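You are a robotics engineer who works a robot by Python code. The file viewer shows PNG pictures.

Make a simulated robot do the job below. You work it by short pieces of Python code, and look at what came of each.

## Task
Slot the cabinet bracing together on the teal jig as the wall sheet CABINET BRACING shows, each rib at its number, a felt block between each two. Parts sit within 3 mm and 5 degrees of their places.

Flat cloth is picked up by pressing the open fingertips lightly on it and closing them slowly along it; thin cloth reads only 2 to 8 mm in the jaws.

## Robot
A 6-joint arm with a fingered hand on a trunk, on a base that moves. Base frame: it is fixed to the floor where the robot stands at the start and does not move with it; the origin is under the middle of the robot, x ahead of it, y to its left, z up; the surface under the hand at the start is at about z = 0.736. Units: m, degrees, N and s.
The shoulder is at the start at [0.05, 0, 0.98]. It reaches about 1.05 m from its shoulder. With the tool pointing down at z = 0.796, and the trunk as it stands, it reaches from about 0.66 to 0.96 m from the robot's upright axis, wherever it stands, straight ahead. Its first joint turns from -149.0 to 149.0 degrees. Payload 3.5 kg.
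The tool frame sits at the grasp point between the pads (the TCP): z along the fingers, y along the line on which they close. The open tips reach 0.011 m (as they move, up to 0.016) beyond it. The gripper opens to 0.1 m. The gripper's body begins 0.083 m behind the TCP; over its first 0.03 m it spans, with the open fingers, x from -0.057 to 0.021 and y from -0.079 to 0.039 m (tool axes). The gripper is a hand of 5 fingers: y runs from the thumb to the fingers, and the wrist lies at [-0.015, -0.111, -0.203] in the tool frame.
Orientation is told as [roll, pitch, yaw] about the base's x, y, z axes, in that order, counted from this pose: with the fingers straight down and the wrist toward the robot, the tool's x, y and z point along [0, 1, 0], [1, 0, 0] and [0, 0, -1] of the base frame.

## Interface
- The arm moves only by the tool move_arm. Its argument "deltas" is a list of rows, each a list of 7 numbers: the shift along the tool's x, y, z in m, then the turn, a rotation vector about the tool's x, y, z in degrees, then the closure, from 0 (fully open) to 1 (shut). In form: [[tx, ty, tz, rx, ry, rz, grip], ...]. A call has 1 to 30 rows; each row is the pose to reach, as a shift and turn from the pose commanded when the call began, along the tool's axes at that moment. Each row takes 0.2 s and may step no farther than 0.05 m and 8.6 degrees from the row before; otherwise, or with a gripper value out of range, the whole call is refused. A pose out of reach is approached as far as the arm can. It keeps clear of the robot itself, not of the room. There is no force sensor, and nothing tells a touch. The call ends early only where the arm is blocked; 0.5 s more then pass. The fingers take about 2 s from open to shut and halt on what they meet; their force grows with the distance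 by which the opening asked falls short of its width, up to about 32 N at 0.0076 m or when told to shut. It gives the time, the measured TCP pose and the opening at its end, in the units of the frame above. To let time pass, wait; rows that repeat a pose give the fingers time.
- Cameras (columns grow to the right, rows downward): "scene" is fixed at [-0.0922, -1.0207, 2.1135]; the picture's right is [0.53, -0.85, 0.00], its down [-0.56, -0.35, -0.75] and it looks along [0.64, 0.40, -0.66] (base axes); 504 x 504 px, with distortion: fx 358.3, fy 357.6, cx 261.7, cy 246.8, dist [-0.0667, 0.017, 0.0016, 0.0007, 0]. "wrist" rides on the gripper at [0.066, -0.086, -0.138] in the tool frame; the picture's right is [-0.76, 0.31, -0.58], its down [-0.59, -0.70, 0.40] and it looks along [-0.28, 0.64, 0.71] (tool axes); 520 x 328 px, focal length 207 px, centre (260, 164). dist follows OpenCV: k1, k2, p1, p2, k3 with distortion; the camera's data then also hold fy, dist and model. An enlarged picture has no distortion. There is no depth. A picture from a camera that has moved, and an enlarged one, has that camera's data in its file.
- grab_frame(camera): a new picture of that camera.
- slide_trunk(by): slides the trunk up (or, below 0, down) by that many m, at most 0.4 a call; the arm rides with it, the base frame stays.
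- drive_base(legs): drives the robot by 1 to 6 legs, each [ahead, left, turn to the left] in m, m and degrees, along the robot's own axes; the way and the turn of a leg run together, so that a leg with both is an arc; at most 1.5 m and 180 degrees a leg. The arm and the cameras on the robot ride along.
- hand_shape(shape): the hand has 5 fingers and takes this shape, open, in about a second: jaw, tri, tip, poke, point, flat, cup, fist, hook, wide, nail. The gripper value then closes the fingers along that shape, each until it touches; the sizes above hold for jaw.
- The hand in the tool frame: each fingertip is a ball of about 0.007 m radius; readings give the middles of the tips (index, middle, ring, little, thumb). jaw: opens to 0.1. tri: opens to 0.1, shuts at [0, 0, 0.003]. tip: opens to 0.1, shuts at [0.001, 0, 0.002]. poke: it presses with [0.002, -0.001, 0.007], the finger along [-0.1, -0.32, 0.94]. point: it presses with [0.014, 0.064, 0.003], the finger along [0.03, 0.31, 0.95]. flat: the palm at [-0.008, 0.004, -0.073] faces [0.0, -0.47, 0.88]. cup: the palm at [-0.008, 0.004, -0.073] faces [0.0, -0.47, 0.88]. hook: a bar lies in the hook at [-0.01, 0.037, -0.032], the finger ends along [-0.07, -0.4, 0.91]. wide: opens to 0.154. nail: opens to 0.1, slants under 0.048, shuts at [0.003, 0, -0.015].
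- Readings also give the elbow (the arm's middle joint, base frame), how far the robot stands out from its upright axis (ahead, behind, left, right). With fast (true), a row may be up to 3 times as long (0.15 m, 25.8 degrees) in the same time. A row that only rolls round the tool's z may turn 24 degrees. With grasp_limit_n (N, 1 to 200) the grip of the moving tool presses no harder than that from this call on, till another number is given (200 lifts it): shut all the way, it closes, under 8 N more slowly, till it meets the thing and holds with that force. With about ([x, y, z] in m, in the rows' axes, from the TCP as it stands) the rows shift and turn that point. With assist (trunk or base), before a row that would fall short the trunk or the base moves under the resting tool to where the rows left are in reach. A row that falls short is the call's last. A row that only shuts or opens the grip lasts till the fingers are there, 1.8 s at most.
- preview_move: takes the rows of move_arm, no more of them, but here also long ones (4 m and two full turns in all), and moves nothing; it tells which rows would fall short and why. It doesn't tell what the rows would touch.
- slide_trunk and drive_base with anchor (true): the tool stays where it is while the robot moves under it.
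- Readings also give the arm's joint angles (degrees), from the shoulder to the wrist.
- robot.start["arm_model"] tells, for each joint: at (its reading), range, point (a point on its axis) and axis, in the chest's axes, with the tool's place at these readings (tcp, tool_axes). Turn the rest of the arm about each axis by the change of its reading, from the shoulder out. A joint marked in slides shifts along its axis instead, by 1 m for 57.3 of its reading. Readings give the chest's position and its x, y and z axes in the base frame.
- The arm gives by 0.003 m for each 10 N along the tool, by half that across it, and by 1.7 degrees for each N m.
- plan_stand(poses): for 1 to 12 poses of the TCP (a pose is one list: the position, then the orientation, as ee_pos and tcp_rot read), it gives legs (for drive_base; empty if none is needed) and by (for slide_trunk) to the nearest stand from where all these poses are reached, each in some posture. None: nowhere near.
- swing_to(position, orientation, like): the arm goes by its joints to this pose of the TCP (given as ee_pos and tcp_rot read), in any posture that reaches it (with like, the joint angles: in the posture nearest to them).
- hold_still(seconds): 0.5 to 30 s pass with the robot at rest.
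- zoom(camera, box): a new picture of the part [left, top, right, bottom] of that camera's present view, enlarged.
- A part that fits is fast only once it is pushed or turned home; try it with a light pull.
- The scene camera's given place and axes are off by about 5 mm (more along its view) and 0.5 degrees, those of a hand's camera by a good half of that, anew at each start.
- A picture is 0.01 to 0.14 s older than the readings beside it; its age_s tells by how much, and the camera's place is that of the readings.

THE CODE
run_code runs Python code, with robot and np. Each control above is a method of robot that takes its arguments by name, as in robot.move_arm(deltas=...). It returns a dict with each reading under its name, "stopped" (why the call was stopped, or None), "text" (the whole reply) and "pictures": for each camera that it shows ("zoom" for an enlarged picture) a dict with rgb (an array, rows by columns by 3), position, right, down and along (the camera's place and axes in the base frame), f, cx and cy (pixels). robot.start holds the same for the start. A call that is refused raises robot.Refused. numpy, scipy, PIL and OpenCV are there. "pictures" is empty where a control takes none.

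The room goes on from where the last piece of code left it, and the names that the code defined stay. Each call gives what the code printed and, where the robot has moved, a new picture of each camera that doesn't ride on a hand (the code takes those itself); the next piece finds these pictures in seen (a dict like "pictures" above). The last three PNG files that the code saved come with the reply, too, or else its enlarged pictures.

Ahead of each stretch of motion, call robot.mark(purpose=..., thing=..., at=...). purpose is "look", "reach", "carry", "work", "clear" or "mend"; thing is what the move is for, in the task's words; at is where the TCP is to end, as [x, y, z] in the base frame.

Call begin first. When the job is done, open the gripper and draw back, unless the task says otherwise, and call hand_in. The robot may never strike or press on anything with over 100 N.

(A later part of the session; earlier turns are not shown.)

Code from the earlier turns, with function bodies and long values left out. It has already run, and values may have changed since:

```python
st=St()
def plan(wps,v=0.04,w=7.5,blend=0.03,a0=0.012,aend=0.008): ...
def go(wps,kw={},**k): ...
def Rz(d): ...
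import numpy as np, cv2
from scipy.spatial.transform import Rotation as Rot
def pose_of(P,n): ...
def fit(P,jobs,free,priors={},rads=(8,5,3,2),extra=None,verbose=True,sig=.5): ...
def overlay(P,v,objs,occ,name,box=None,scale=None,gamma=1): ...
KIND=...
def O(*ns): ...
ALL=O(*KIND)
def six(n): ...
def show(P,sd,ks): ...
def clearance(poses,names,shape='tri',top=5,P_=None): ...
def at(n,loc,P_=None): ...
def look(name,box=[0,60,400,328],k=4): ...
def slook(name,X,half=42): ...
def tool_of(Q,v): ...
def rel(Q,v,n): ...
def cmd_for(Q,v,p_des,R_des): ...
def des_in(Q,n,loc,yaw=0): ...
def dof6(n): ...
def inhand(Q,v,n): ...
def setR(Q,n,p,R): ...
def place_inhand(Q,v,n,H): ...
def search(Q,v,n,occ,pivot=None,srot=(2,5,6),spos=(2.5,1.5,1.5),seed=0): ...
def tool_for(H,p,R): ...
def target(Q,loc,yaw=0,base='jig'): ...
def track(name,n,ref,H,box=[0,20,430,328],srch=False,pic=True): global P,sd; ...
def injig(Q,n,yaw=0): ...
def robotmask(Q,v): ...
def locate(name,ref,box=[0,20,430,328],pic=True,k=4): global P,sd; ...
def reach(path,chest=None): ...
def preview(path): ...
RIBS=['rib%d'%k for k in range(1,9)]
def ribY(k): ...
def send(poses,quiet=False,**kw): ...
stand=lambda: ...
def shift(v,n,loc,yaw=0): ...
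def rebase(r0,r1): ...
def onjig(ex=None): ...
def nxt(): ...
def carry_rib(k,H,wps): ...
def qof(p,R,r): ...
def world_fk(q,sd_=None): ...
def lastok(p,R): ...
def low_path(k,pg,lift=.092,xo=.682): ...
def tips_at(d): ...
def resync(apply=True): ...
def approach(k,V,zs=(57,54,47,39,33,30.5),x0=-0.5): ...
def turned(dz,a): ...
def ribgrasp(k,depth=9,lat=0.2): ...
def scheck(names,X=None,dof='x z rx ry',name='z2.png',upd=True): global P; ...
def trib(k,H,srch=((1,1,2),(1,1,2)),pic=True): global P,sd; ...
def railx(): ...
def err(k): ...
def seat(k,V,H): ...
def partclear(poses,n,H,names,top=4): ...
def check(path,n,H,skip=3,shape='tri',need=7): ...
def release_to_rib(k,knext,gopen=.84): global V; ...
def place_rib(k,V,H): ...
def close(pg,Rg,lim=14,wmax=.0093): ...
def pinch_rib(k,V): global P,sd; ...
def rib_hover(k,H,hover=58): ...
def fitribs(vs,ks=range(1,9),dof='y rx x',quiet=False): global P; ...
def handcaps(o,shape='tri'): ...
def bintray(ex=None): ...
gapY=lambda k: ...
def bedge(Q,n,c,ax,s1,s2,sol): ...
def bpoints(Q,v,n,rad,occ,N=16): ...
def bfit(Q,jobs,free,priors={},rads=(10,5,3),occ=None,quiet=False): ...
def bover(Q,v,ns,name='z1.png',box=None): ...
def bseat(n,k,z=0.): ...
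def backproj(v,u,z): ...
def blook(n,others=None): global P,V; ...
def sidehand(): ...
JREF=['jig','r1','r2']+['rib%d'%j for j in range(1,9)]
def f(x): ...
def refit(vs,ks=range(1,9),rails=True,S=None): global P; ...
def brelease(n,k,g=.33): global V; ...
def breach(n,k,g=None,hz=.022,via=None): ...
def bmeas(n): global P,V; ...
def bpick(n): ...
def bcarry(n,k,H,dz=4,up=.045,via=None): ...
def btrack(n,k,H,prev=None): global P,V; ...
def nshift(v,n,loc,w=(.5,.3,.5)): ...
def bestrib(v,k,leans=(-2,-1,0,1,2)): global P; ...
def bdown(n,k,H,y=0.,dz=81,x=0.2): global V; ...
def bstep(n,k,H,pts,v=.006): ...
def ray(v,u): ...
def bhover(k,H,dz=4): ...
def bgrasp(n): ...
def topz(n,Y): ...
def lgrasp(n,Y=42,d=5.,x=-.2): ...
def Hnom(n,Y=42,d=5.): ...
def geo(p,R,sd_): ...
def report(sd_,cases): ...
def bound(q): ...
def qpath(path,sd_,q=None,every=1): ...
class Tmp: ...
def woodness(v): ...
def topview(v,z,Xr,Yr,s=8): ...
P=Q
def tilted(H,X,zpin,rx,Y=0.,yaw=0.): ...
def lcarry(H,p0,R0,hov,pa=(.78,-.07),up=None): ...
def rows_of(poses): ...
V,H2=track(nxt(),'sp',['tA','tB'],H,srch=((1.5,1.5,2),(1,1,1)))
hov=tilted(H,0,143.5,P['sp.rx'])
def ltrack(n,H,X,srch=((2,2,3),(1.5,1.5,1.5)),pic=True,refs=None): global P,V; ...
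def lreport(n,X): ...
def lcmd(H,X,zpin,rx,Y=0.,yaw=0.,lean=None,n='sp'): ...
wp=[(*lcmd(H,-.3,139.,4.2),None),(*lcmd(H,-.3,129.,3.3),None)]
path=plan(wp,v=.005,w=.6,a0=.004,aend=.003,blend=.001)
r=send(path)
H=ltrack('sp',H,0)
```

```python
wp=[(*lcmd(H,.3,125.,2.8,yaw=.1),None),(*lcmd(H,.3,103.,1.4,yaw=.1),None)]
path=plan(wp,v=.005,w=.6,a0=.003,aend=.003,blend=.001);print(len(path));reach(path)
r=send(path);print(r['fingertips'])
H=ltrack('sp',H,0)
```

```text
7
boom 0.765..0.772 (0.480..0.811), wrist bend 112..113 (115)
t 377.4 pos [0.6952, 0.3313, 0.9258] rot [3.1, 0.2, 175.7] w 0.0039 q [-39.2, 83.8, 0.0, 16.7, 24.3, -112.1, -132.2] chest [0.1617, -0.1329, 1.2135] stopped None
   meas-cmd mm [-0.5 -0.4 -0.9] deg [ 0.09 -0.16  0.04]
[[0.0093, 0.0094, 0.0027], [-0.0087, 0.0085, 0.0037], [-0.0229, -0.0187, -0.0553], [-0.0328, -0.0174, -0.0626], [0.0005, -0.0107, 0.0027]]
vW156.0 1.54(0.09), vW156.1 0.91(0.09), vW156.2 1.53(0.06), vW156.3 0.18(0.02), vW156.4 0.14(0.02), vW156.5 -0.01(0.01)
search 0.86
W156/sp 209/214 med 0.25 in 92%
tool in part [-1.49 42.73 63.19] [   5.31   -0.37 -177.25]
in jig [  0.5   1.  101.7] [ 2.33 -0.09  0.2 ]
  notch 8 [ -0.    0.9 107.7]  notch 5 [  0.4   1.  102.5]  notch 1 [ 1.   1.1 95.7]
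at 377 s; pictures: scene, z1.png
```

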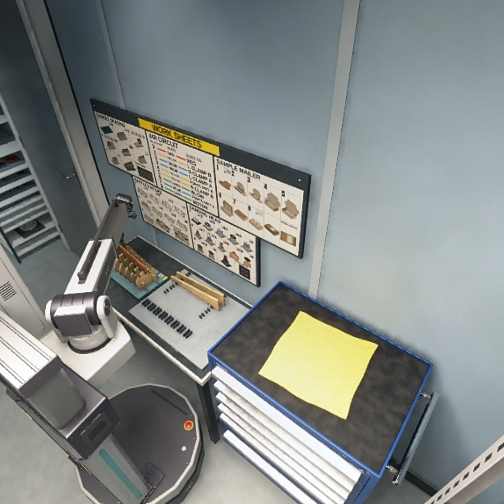

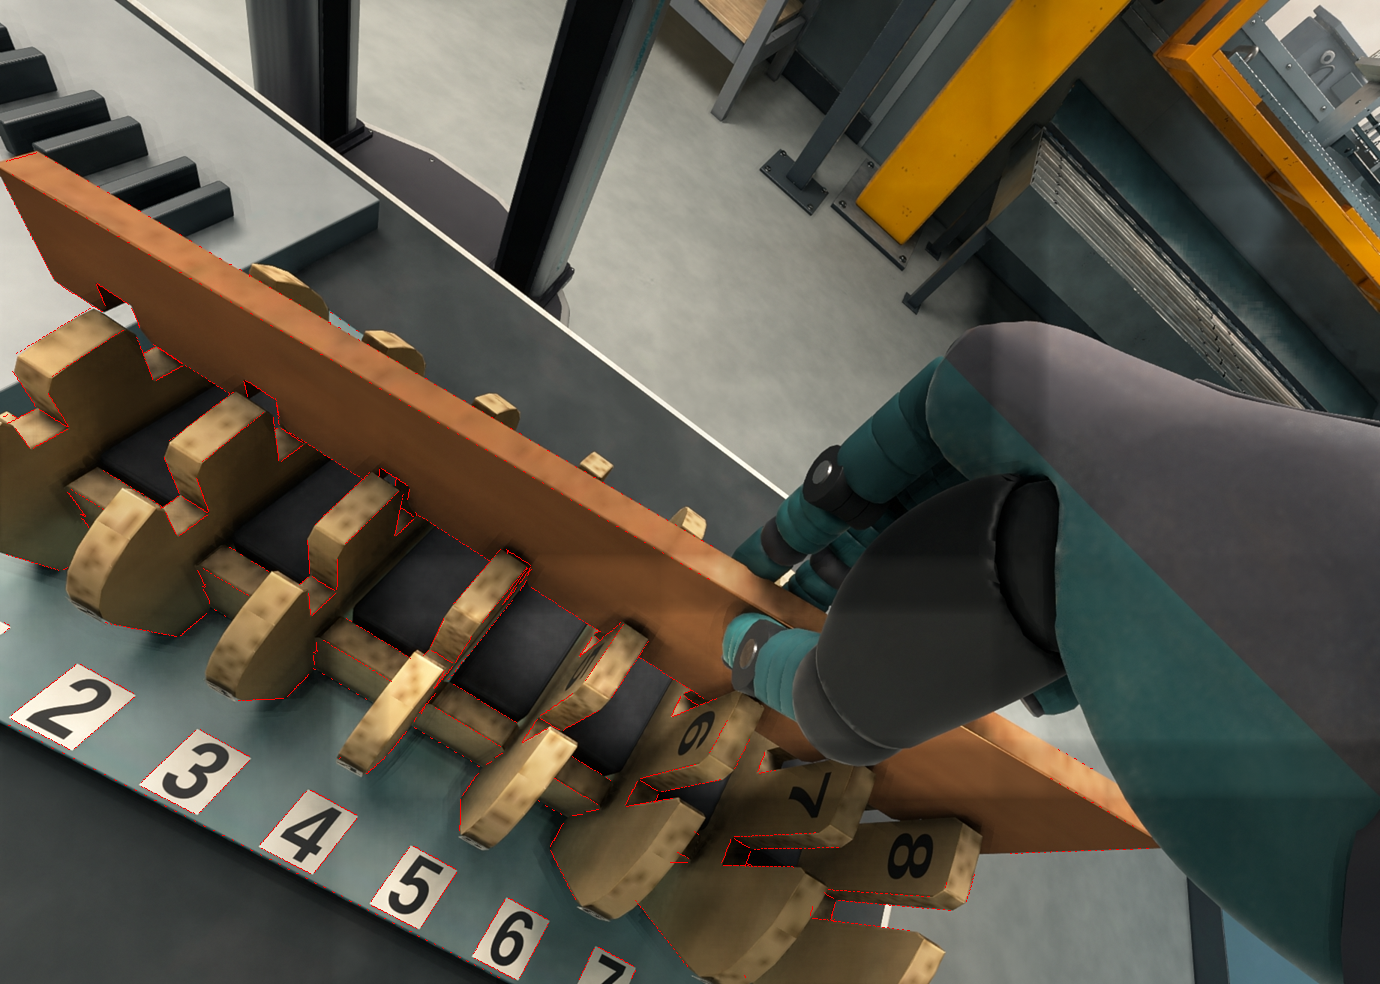

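```python
wp=[(*lcmd(H,.4,96.,1.2,Y=-.2,yaw=.15),None),(*lcmd(H,.4,77.,.3,Y=-.3,yaw=.15),None)]
path=plan(wp,v=.006,w=.6,a0=.003,aend=.003,blend=.001);print(len(path));reach(path)
r=send(path);print(r['fingertips'])
H=ltrack('sp',H,0,srch=((1,1,1),(1,1,1)))
refit([V],rails=False);place_inhand(P,V,'sp',H);lreport('sp',0)
```

```text
7
boom 0.773..0.782 (0.480..0.811), wrist bend 111..112 (115)
t 379.2 pos [0.6961, 0.3318, 0.9] rot [5.4, -0.2, 175.6] w 0.0041 q [-39.5, 81.8, 0.0, 17.3, 23.1, -111.7, -131.7] chest [0.1617, -0.1329, 1.2135] stopped None
   meas-cmd mm [ 0.1 -0.8 -0.3] deg [-0.17  0.07 -0.01]
[[0.0083, 0.0088, 0.0034], [-0.0087, 0.0085, 0.0037], [-0.0229, -0.0187, -0.0553], [-0.0328, -0.0174, -0.0626], [0.0005, -0.0107, 0.0027]]
vW157.0 0.67(0.08), vW157.1 1.25(0.09), vW157.2 1.00(0.06), vW157.3 0.14(0.02), vW157.4 0.05(0.02), vW157.5 -0.04(0.01)
search 0.66
W157/sp 154/162 med 0.22 in 90%
tool in part [-1.42 42.25 63.26] [   5.38   -0.38 -177.28]
in jig [ 0.6 -0.8 77.1] [0.02 0.15 0.25]
  notch 8 [-0.  -0.8 77.2]  notch 5 [ 0.5 -0.8 77.1]  notch 1 [ 1.2 -0.8 77.1]
vW157.0 0.58(0.27), vW157.1 1.37(0.25), vW157.2 0.85(0.21), vW157.3 0.14(0.05), vW157.4 0.09(0.06), vW157.5 -0.00(0.04)
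rib1 [ 0.9 -0.6  0.5] [-0.03  0.03 -0.  ] top [ 1.  -0.5] sd rx 0.23
rib2 [ 0.5 -0.5  0.2] [0.18 0.06 0.  ] top [ 0.6 -0.8] sd rx 0.13
rib3 [ 0.5 -0.4  0.4] [0.02 0.07 0.  ] top [ 0.6 -0.5] sd rx 0.16
rib4 [ 0.5 -0.4  0.3] [-0.04 -0.03  0.  ] top [ 0.4 -0.3] sd rx 0.11
rib5 [ 0.2 -0.1  0.2] [-0.01  0.13 -0.  ] top [ 0.5 -0. ] sd rx 0.10
rib6 [ 0.4 -0.1  0.4] [0.02 0.06 0.  ] top [ 0.5 -0.2] sd rx 0.15
rib7 [ 0.4 -0.   0.5] [-0.02  0.04 -0.  ] top [0.5 0. ] sd rx 0.36
rib8 [-0.1  0.1  0.3] [0.24 0.27 0.  ] top [ 0.6 -0.4] sd rx 0.23
in jig [ 0.7 -0.7 77.2] [0.02 0.18 0.2 ]
  notch 8 [ 0.2 -0.7 77.2]  notch 5 [ 0.6 -0.7 77.2]  notch 1 [ 1.2 -0.7 77.1]
at 379 s; pictures: scene, z1.png
```

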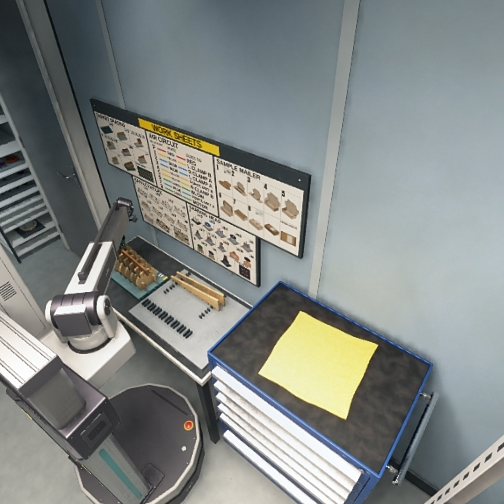

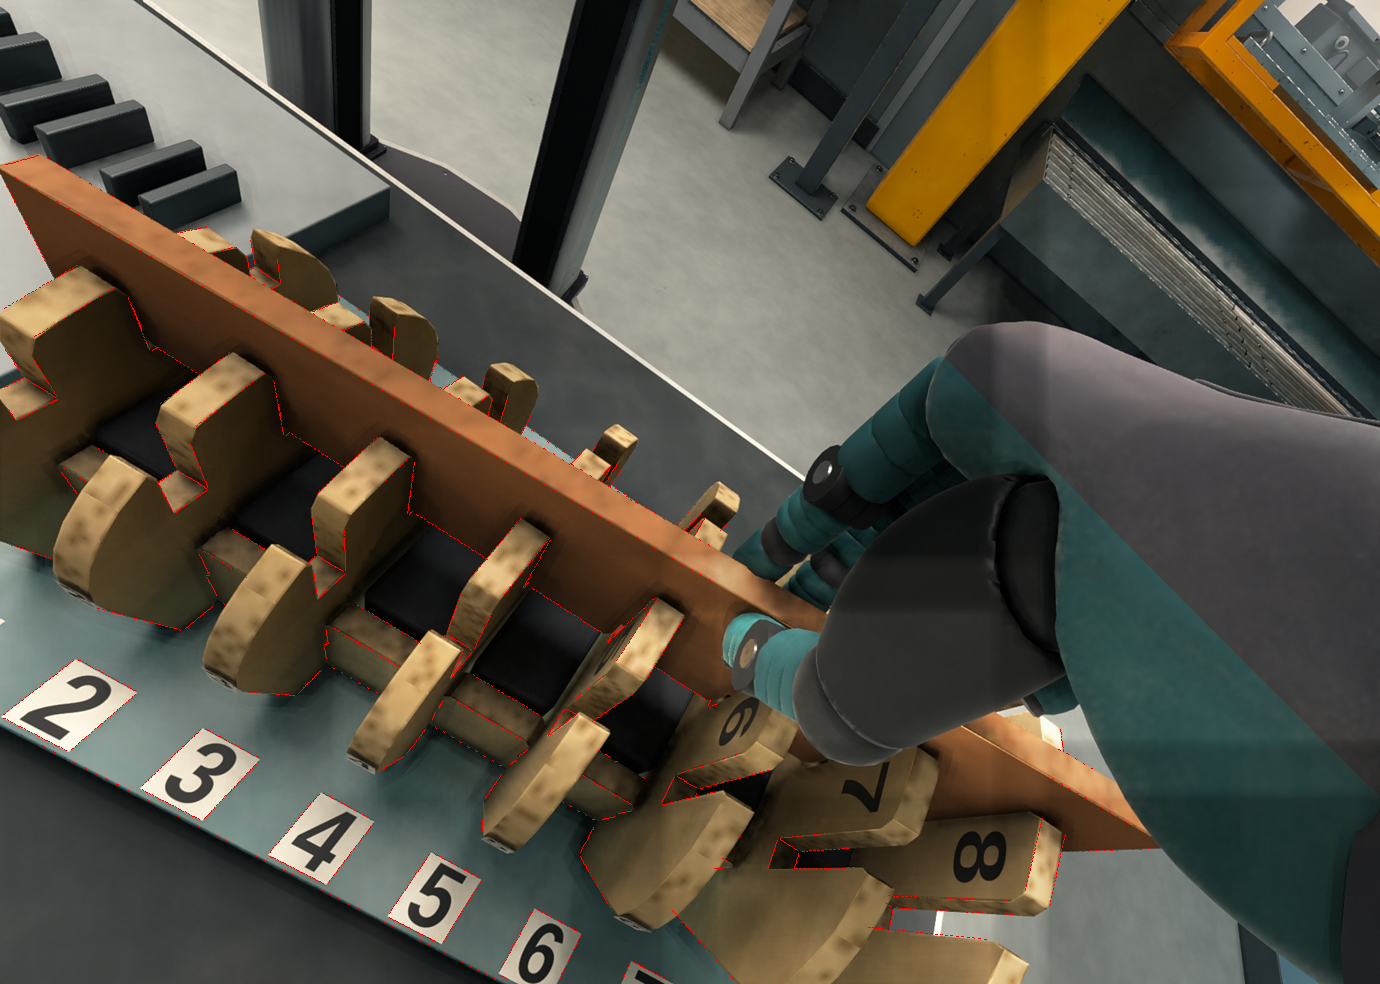

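```python
p,R=shift(V,'sp',[.6,-.3,56.2]);pa=tool_of(P,V)[0]+p-V['cmd'][0];clearance([(pa,tool_of(P,V)[1],.95),(pa,tool_of(P,V)[1],.84)],RIBS if isinstance(RIBS[0],str) else ['rib%d'%k for k in range(1,9)],'tri',top=6)
robot.mark(purpose='work',thing='spine',at=[float(x) for x in pa])
r=go([(p,R,None)],v=.005,a0=.003,aend=.002);print(r['fingertips'])
H=ltrack('sp',H,0,srch=((1,1,1),(1,1,2)))
```

```text
clear mm: [('rib5', 'index', -0.4), ('rib6', 'middle', -0.3), ('rib6', 'thumb', 5.3), ('rib6', 'thumb1', 7.3), ('rib5', 'thumb', 8.6), ('rib5', 'thumb1', 16.1)]
t 380.6 pos [0.6956, 0.3325, 0.8817] rot [5.3, -0.2, 175.9] w 0.0046 q [-39.6, 80.4, 0.0, 17.5, 22.9, -110.5, -132.3] chest [0.1615, -0.1331, 1.2136] stopped None
   meas-cmd mm [-0.3 -0.6  2.3] deg [-0.07  0.07  0.29]
[[0.0083, 0.0088, 0.0034], [-0.0098, 0.0086, 0.0049], [-0.0229, -0.0187, -0.0553], [-0.0328, -0.0174, -0.0626], [0.0005, -0.0107, 0.0027]]
vW158.0 0.70(0.06), vW158.1 0.88(0.08), vW158.2 0.80(0.05), vW158.3 0.17(0.02), vW158.4 0.13(0.02), vW158.5 0.07(0.01)
search 0.53
W158/sp 117/125 med 0.24 in 100%
tool in part [-1.39 42.07 62.94] [   5.32   -1.15 -177.03]
in jig [ 0.9 -0.1 58.7] [-0.02 -0.61  0.04]
  notch 8 [ 0.8 -0.1 58.7]  notch 5 [ 0.9 -0.1 58.7]  notch 1 [ 1.  -0.1 58.8]
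at 381 s; pictures: scene, z1.png
```

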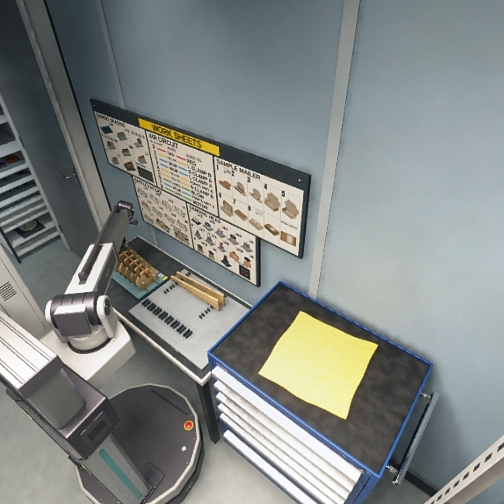

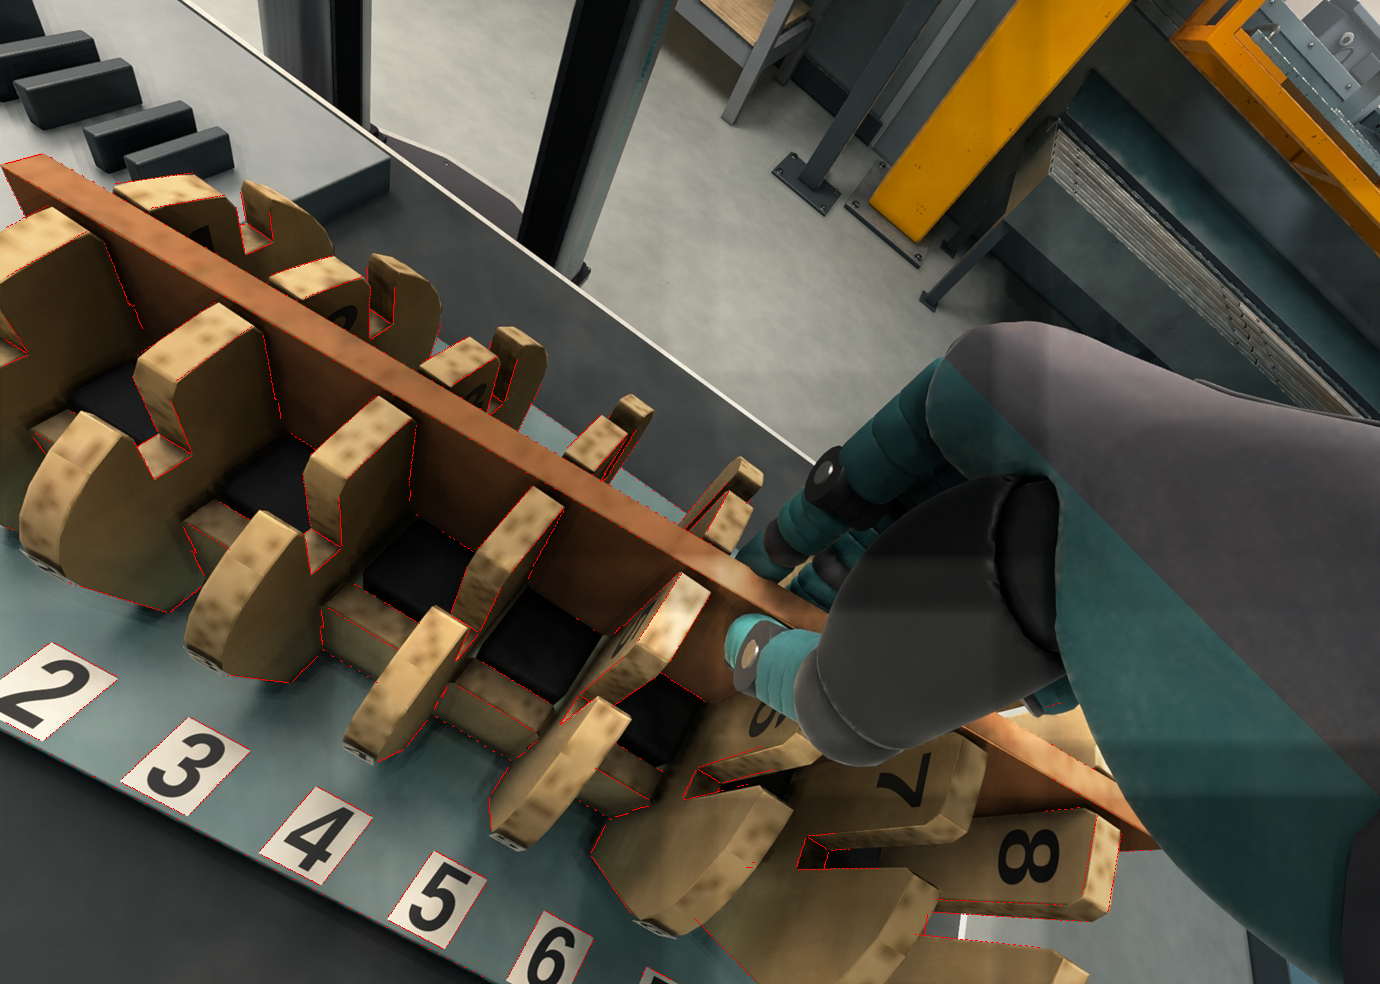

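```python
robot.mark(purpose='clear',thing='spine',at=[float(x) for x in st.p+[0,0,.05]])
r=send([(st.p+[0,0,.001],st.R,.83)]);print(r['fingertips'])
V=look(nxt(),[0,0,460,328]);nm=V['name']
P,sd=fit(P,[(V,O(*JREF),ALL)],six('v'+nm),{k:(0,1.5 if i<3 else .25) for i,k in enumerate(six('v'+nm))},rads=(12,8,4,2),verbose=False)
P,sd=fit(P,[(V,O('sp'),ALL)],dof6('sp'),{k:(P[k],1.) for k in dof6('sp')},rads=(6,4,2,2));lreport('sp',0)
refit([V],rails=True);lreport('sp',0)
overlay(P,V,O('sp',*JREF),ALL,'z1.png',box=[0,0,V['rgb'].shape[1],V['rgb'].shape[0]],scale=.75)
```

```text
t 381.3 pos [0.6955, 0.3326, 0.8815] rot [5.4, -0.2, 175.6] w 0.0075 q [-39.6, 80.4, 0.0, 17.5, 22.9, -110.5, -132.3] chest [0.1616, -0.133, 1.2135] stopped None
   meas-cmd mm [-0.4 -0.5  1.1] deg [-0.17  0.07 -0.01]
[[0.0075, 0.01, 0.0036], [-0.01, 0.0089, 0.0039], [-0.0229, -0.0187, -0.0553], [-0.0328, -0.0174, -0.0626], [-0.0005, -0.0128, 0.0031]]
W159/sp 115/123 med 0.22 in 97%
in jig [ 0.8 -0.1 58.6] [-0.04  0.    0.02]
  notch 8 [ 0.7 -0.1 58.5]  notch 5 [ 0.7 -0.1 58.6]  notch 1 [ 0.8 -0.1 58.7]
vW159.0 0.82(0.27), vW159.1 0.15(0.30), vW159.2 1.30(0.22), vW159.3 -0.02(0.06), vW159.4 0.08(0.06), vW159.5 0.04(0.04)
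rib1 [ 0.7 -0.3  0.4] [ 0.08 -0.02 -0.  ] top [ 0.7 -0.4] sd rx 0.25
rib2 [ 0.4 -0.4  0.3] [ 0.17 -0.11 -0.  ] top [ 0.2 -0.7] sd rx 0.10
rib3 [ 0.5 -0.5  0.3] [-0.03 -0.14  0.  ] top [ 0.2 -0.5] sd rx 0.12
rib4 [ 0.4 -0.4  0.3] [-0.08 -0.17  0.  ] top [ 0.  -0.3] sd rx 0.10
rib5 [ 0.1 -0.1  0.3] [ 0.01 -0.02 -0.  ] top [ 0.  -0.1] sd rx 0.09
rib6 [ 0.5 -0.6  0.4] [-0.68 -0.16  0.  ] top [0.2 0.9] sd rx 0.17
rib7 [ 0.5 -0.2  0.5] [-0.18 -0.27  0.  ] top [-0.1  0.2] sd rx 0.44
rib8 [-0.1  0.3  0.4] [0.18 0.1  0.  ] top [ 0.2 -0.1] sd rx 0.25
r1 [34.32 -0.45 -7.8 ] [ 0.02 -0.45  0.16]
r2 [-34.04  -0.16  -7.7 ] [-0. -0.  0.]
in jig [ 0.8 -0.1 58.6] [-0.04  0.    0.02]
  notch 8 [ 0.7 -0.1 58.5]  notch 5 [ 0.7 -0.1 58.6]  notch 1 [ 0.8 -0.1 58.7]
at 382 s; pictures: scene, z1.png
```

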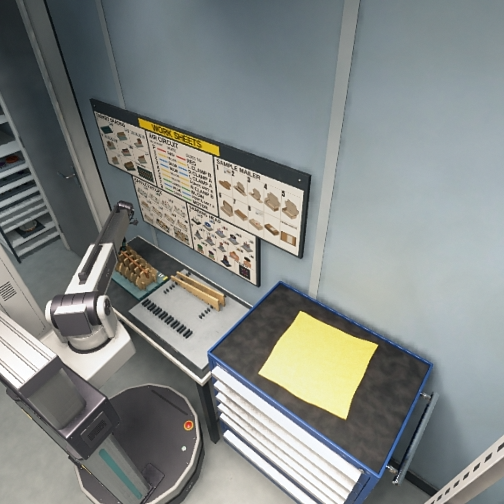

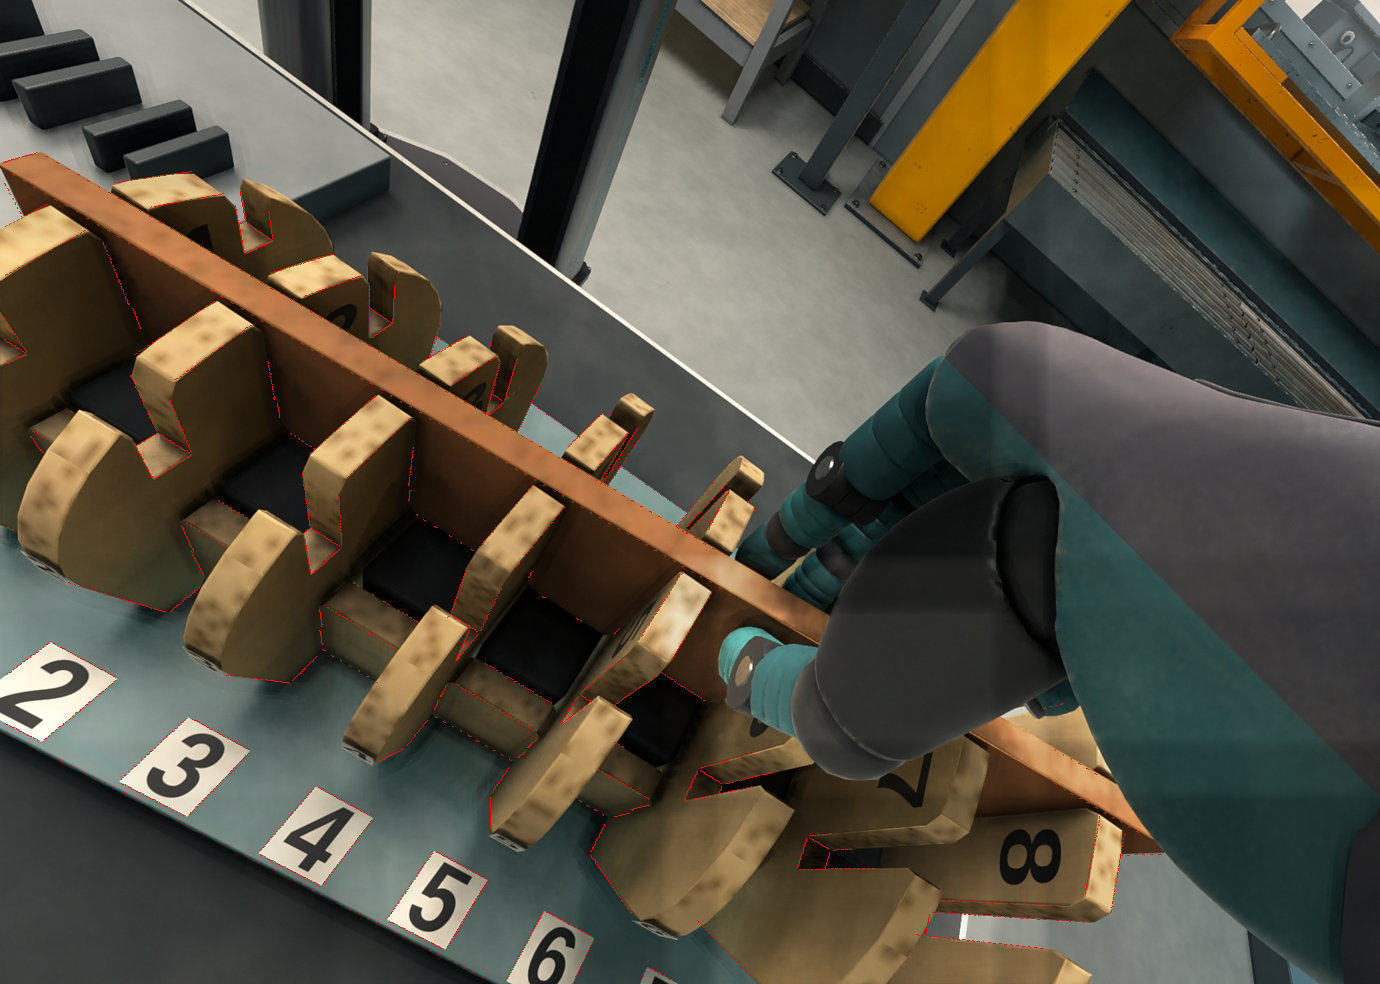

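```python
def lgrasp(n,Y=40.5,d=4.5,x=-1.0): return des_in(P,n,[x,Y,topz(n,Y)-d],180)
def lreach(n,g,hz=.02,xv=.79,zup=.922):
    pg,Rg=lgrasp(n);p0=st.p.copy()
    wp=[(np.r_[p0[:2],zup+.006],None,None),(np.r_[.735,.13,zup-.008],Rz(105)@Rg,g),(np.r_[xv,-.06,.862],Rz(30)@Rg,g),(pg+[.003,.012,hz+.008],Rz(2)@Rg,g),(pg+[0,0,hz],Rg,g)]
    return plan(wp,v=.042,w=8,blend=.022,aend=.005,a0=.008),pg
path,pg=lreach('tB',.83)
print(len(path));Qs=qpath(path,stand(),every=3);print(Qs.min(0).round(1),Qs.max(0).round(1));reach(path)
clearance(path[2:],list(KIND),'tri');clearance([(*lgrasp('tB'),.83)],['tA','tB'],'tri');preview(path)
```

```text
29
0 [0.696 0.333 0.888] yaw 176 [ -39.7   80.8    0.    17.4   22.9 -110.6 -132. ] zone 23
3 [0.701 0.309 0.926] yaw 166 [ -36.8   83.5    0.    15.8   26.3 -109.9 -125.1] zone 17
6 [0.712 0.247 0.922] yaw 143 [ -29.5   82.7    0.    12.4   32.  -100.  -112. ] zone 12
9 [0.724 0.186 0.918] yaw 120 [ -22.2   81.7    0.     8.9   35.7  -88.9 -100.4] zone 13
12 [0.737 0.124 0.912] yaw 96 [-15.4  80.2   0.    5.7  37.5 -77.  -89. ] zone 99
15 [0.754 0.065 0.896] yaw 73 [ -9.8  77.8   0.    3.6  36.6 -64.5 -75.8] zone 99
18 [0.771 0.006 0.88 ] yaw 50 [ -5.4  75.4   0.    2.1  32.3 -51.9 -59.5] zone 99
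21 [ 0.788 -0.053  0.864] yaw 26 [ -2.3  73.1   0.    1.4  22.1 -40.7 -36.9] zone 99
24 [ 0.784 -0.116  0.849] yaw 4 [  0.4  70.7   0.    0.5   5.3 -33.9  -8.5] zone 99
27 [ 0.779 -0.149  0.837] yaw -6 [  2.2  69.2   0.    0.4  -3.7 -32.2   5.7] zone 99
28 [ 0.778 -0.153  0.835] yaw -6 [  2.5  68.8   0.    0.4  -4.1 -31.9   6.3] zone 99
[ -39.7   68.8    0.     0.4   -4.1 -112.7 -132. ] [  2.5  83.5   0.   17.4  37.5 -31.9   6.3]
boom 0.487..0.784 (0.480..0.811), wrist bend 32..113 (115)
clear mm: [('tB', 'middle', 8.4), ('tB', 'thumb', 8.5), ('tB', 'index', 10.3), ('tA', 'thumb', 13.8), ('tA', 'thumb1', 23.8)]
clear mm: [('tA', 'thumb', 1.2), ('tB', 'thumb', 2.9), ('tA', 'thumb1', 4.1), ('tB', 'middle', 4.9), ('tB', 'index', 4.9)]
every row is in reach
at 382 s; pictures: scene
```

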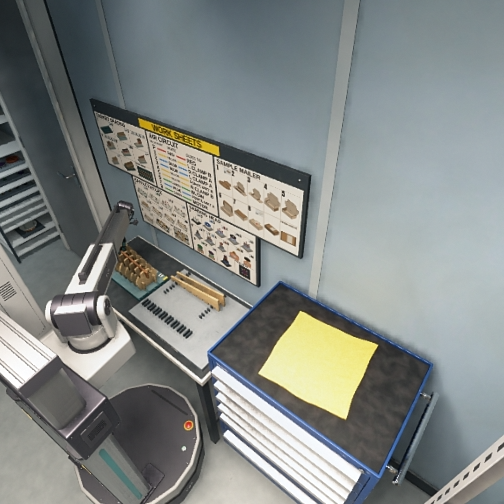

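```python
robot.mark(purpose='reach',thing='top rail',at=[float(x) for x in pg])
r=send(path);print(r['fingertips'])
V=locate(nxt(),['tA','tB']);print(rel(P,V,'tB'),topz('tB',40.5))
S=slook('S'+nxt()[1:],at('jig',[0,0,80]),42);robotmask(P,S);overlay(P,S,O('sp',*JREF),ALL,'z2.png')
```

```text
t 388.4 pos [0.7788, -0.1534, 0.8336] rot [0.2, 0.1, -6.0] w 0.0173 q [2.7, 68.8, 0.0, 0.4, -3.3, -32.0, 5.5] chest [0.1615, -0.1346, 1.212] stopped None
   meas-cmd mm [ 0.5 -0.5 -1. ] deg [0.21 0.08 0.22]
[[0.0088, 0.0149, 0.0043], [-0.0092, 0.0162, 0.0045], [-0.0224, -0.016, -0.041], [-0.0331, -0.0165, -0.0489], [0.0002, -0.016, 0.0032]]
W160/tA 256/268 med 0.18 in 89%; W160/tB 195/201 med 0.25 in 86%
vW160.0 0.40(0.20), vW160.1 -0.23(0.14), vW160.2 -1.17(0.11), vW160.3 -0.06(0.03), vW160.4 0.18(0.05), vW160.5 -0.19(0.02)
(array([-1.3604, 40.9364, 76.1302]), array([  -0.0988,   -0.1432, -179.9111])) 60.39283015377663
at 388 s; pictures: scene, z1.png, z2.png
```

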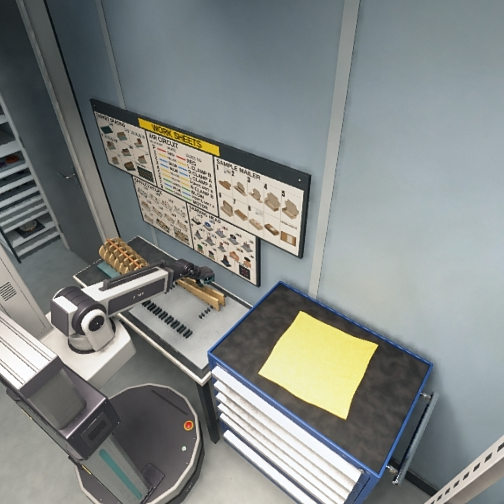

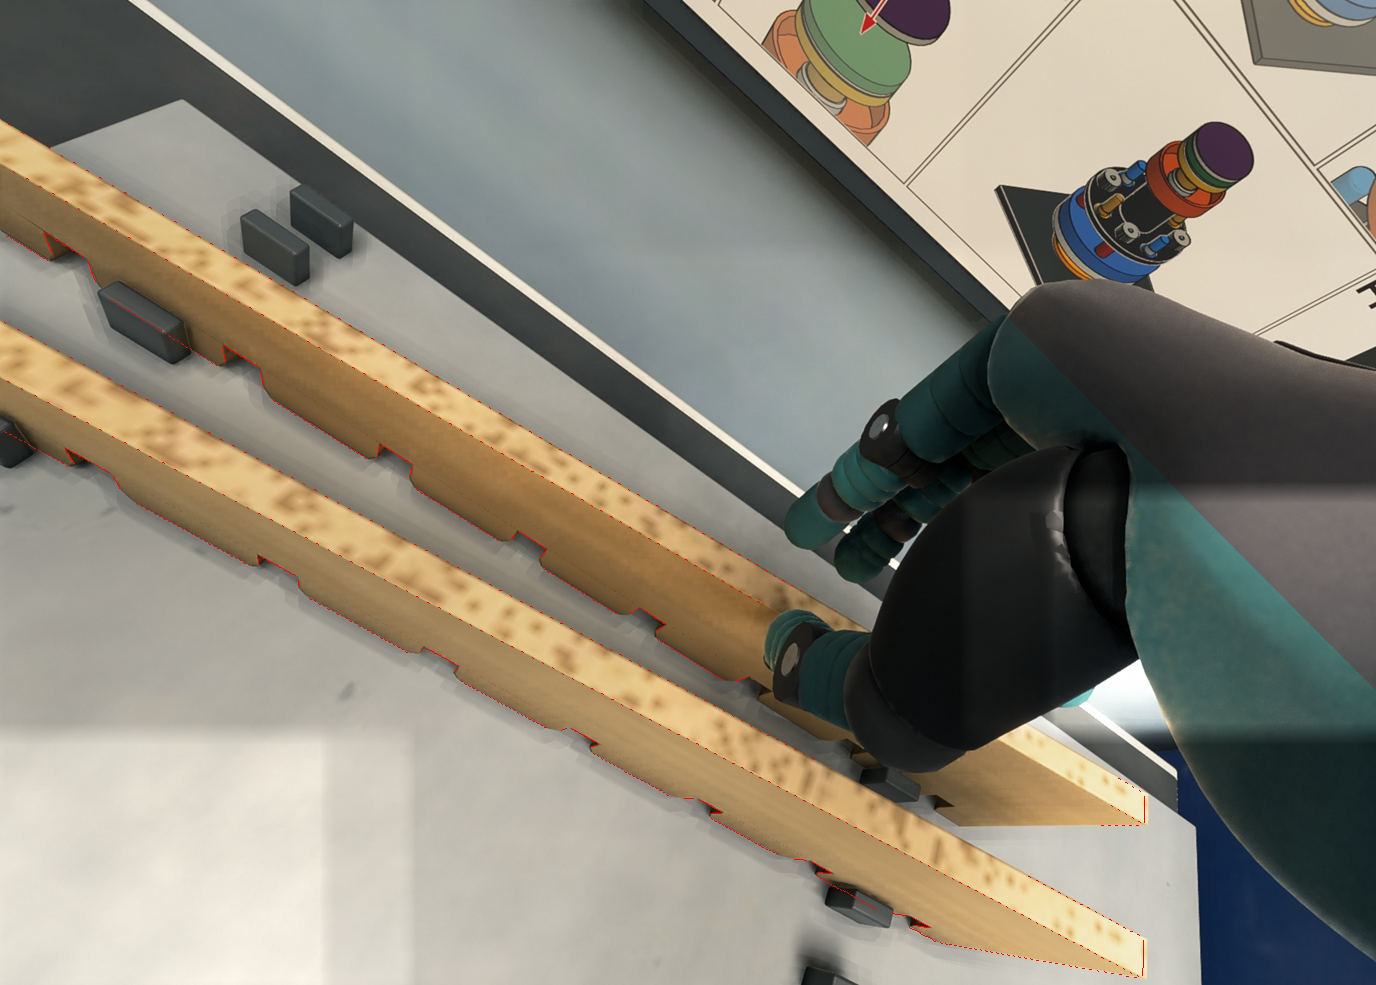

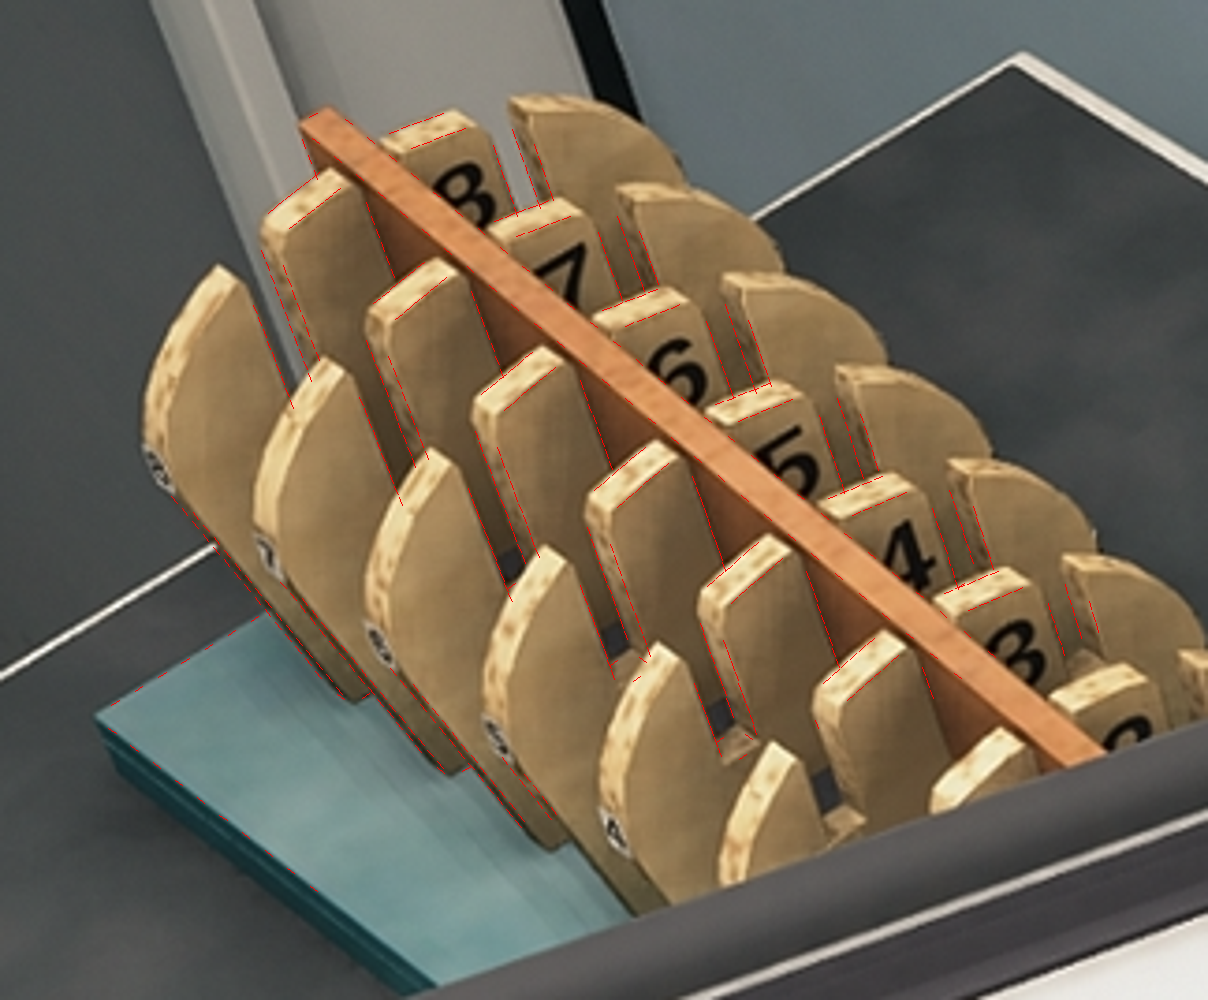

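```python
pose=lgrasp('tB',Y=41.);pg,Rg=cmd_for(P,V,*pose);print((pg-st.p)*1000)
r=go([(pg+[0,0,.0005],None,None)],v=.01,a0=.006,aend=.003);print(r['fingertips'])
V=locate(nxt(),['tA','tB']);print(rel(P,V,'tB'))
```

```text
[ -0.3652  -0.0242 -20.1662]
t 389.4 pos [0.7782, -0.1539, 0.8151] rot [0.2, 0.1, -6.0] w 0.0173 q [2.7, 66.8, 0.0, 0.8, -3.4, -29.9, 5.6] chest [0.1615, -0.1346, 1.212] stopped None
   meas-cmd mm [ 0.3 -1.   0.2] deg [0.21 0.08 0.22]
[[0.0088, 0.0149, 0.0043], [-0.0092, 0.0162, 0.0045], [-0.0224, -0.016, -0.041], [-0.0331, -0.0165, -0.0489], [0.0002, -0.016, 0.0032]]
W162/tA 252/263 med 0.20 in 89%; W162/tB 209/217 med 0.23 in 88%
vW162.0 0.17(0.17), vW162.1 -0.00(0.12), vW162.2 -0.71(0.09), vW162.3 0.05(0.03), vW162.4 0.11(0.04), vW162.5 -0.06(0.02)
(array([-1.1234, 41.197 , 57.3907]), array([  -0.0059,   -0.1517, -179.8764]))
at 389 s; pictures: scene, z1.png
```

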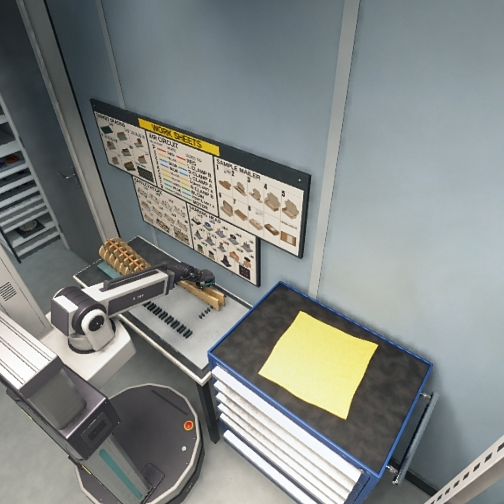

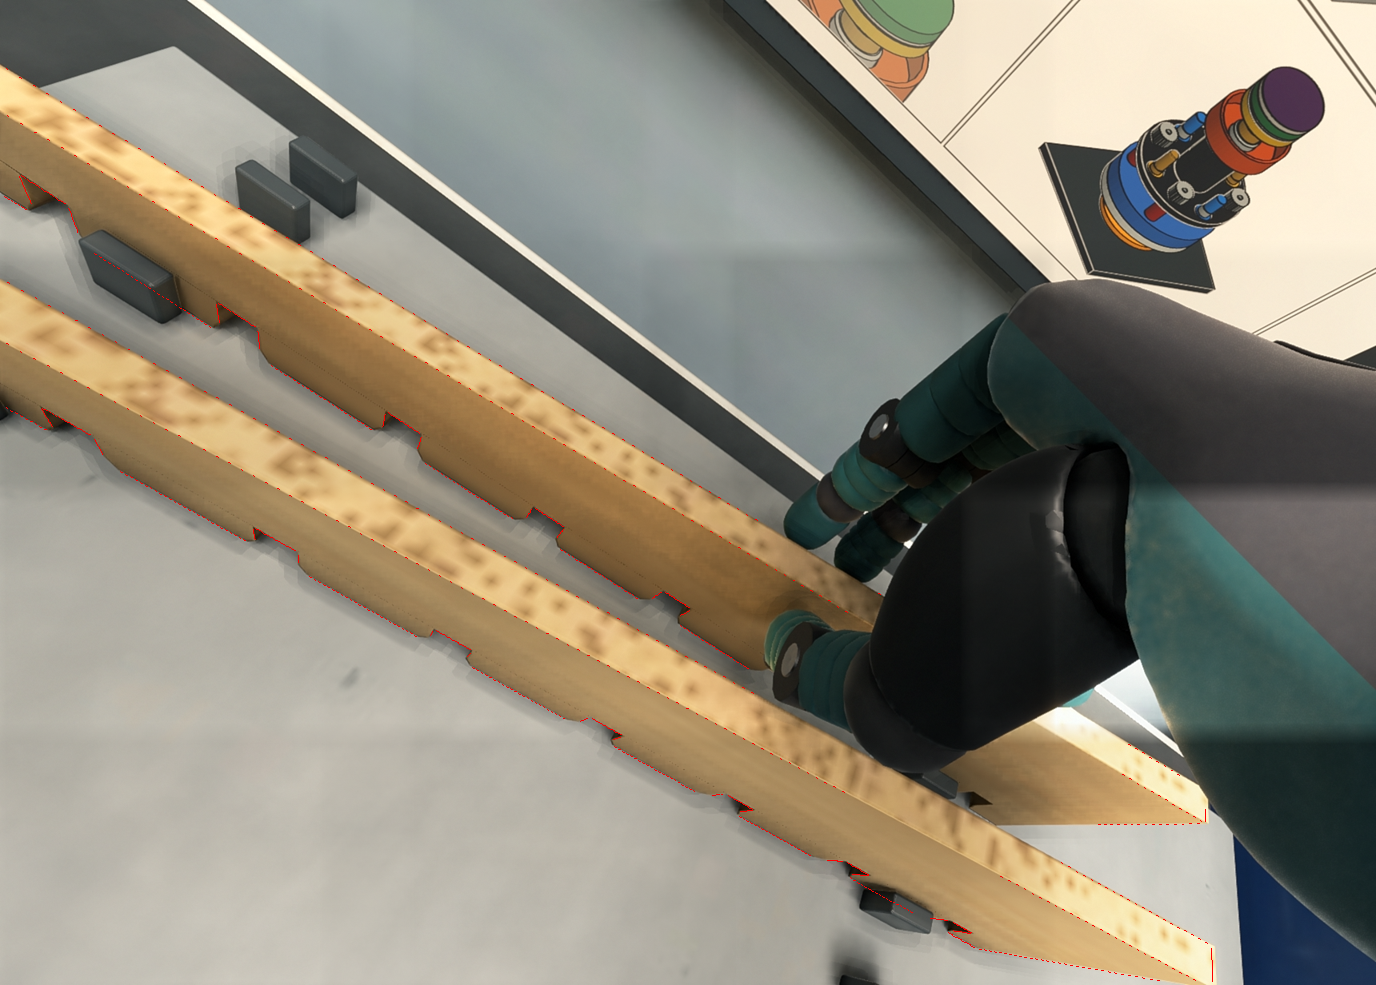

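```python
pg=st.p-[0,0,.0016]
r=send([(pg,st.R,st.g)]+[(pg,st.R,1.0)]*2,grasp_limit_n=17,quiet=True)
if r['gripper_width']>.0093: r=send([(pg,st.R,1.0)]*2,quiet=True)
print(r['gripper_width'],r['fingertips'])
V=locate(nxt(),['tA'],pic=False);P,sd=fit(P,[(V,O('tB'),ALL)],dof6('tB'),{k:(P[k],1.5) for k in dof6('tB')},rads=(8,4,2));print(rel(P,V,'tB'));H=inhand(P,V,'tB')
path=plan([(st.p+[0,0,.022],None,None),(st.p+[.03,0,.095],None,None)],v=.025,a0=.005,aend=.008,blend=.008);reach(path);partclear(path,'tB',H,['tA']);preview(path)
```

```text
0.0061 [[0.0087, 0.008, 0.0015], [-0.0086, 0.0077, 0.0039], [-0.0224, -0.016, -0.041], [-0.0331, -0.0165, -0.0489], [-0.0001, -0.0139, 0.0023]]
W163/tA 255/265 med 0.14 in 93%
vW163.0 1.78(0.31), vW163.1 0.46(0.19), vW163.2 -0.62(0.14), vW163.3 0.07(0.05), vW163.4 0.06(0.07), vW163.5 -0.01(0.04)
W163/tB 202/213 med 0.16 in 89%
(array([-2.9125, 41.1286, 55.1213]), array([   0.1127,    1.9918, -179.8278]))
boom 0.487..0.495 (0.480..0.811), wrist bend 30..41 (115)
part clear mm: [('tA', 25.7)]
every row is in reach
at 391 s; pictures: scene, 2741_zoom.png, 2742_zoom.png, 2743_zoom.png
```

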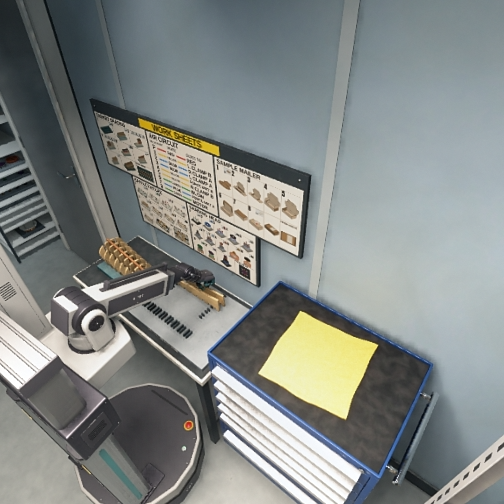

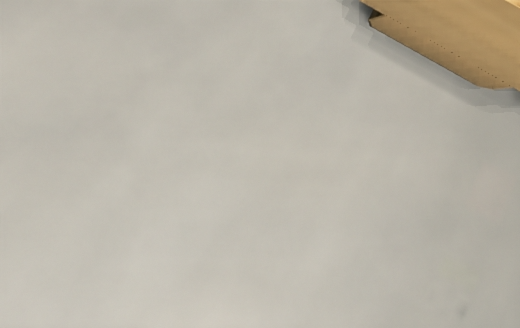

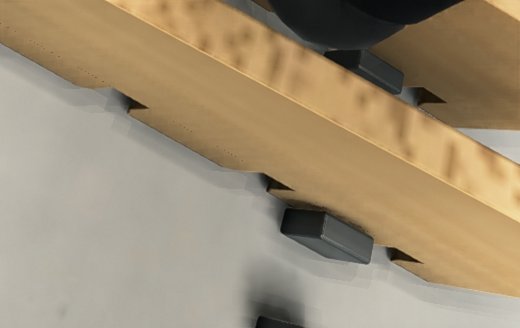

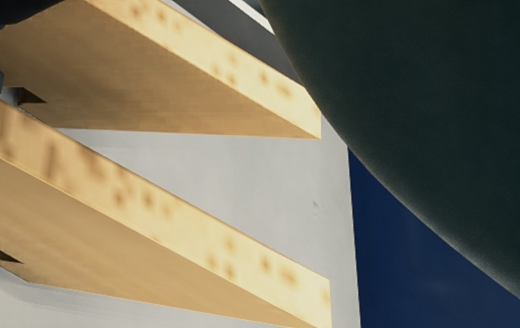

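```python
robot.mark(purpose='carry',thing='top rail',at=[float(x) for x in tool_for(H,*target(P,[34,0,58]))[0]])
r=send(path);print(r['fingertips'])
V,H=track(nxt(),'tB',['tA'],H,box=[0,0,460,328],srch=((4,3,5),(2,2,2)))
print([round(P[k],1) for k in dof6('tB')])
```

```text
t 392.6 pos [0.8079, -0.1532, 0.9071] rot [0.1, 0.2, -6.0] w 0.0065 q [2.5, 78.1, 0.0, 0.8, -2.8, -41.3, 4.9] chest [0.1617, -0.1346, 1.212] stopped None
   meas-cmd mm [-0.  -0.3 -1.2] deg [0.12 0.19 0.22]
[[0.008, 0.0076, 0.0013], [-0.0059, 0.0072, 0.0039], [-0.0231, -0.0196, -0.054], [-0.0319, -0.0168, -0.0625], [0.0013, -0.0106, 0.0031]]
W164/tA 189/189 med 0.13 in 97%
vW164.0 0.72(0.96), vW164.1 -1.14(0.65), vW164.2 -2.23(0.74), vW164.3 0.05(0.08), vW164.4 -0.08(0.15), vW164.5 0.08(0.12)
search 0.9916222028945182
W164/tB 214/214 med 0.28 in 94%
tool in part [-2.6218 41.9218 54.9046] [   0.8218    1.1695 -179.0755]
[np.float64(811.4), np.float64(-110.2), np.float64(855.3), np.float64(173.0), np.float64(0.6), np.float64(1.3)]
at 393 s; pictures: scene, z1.png
```

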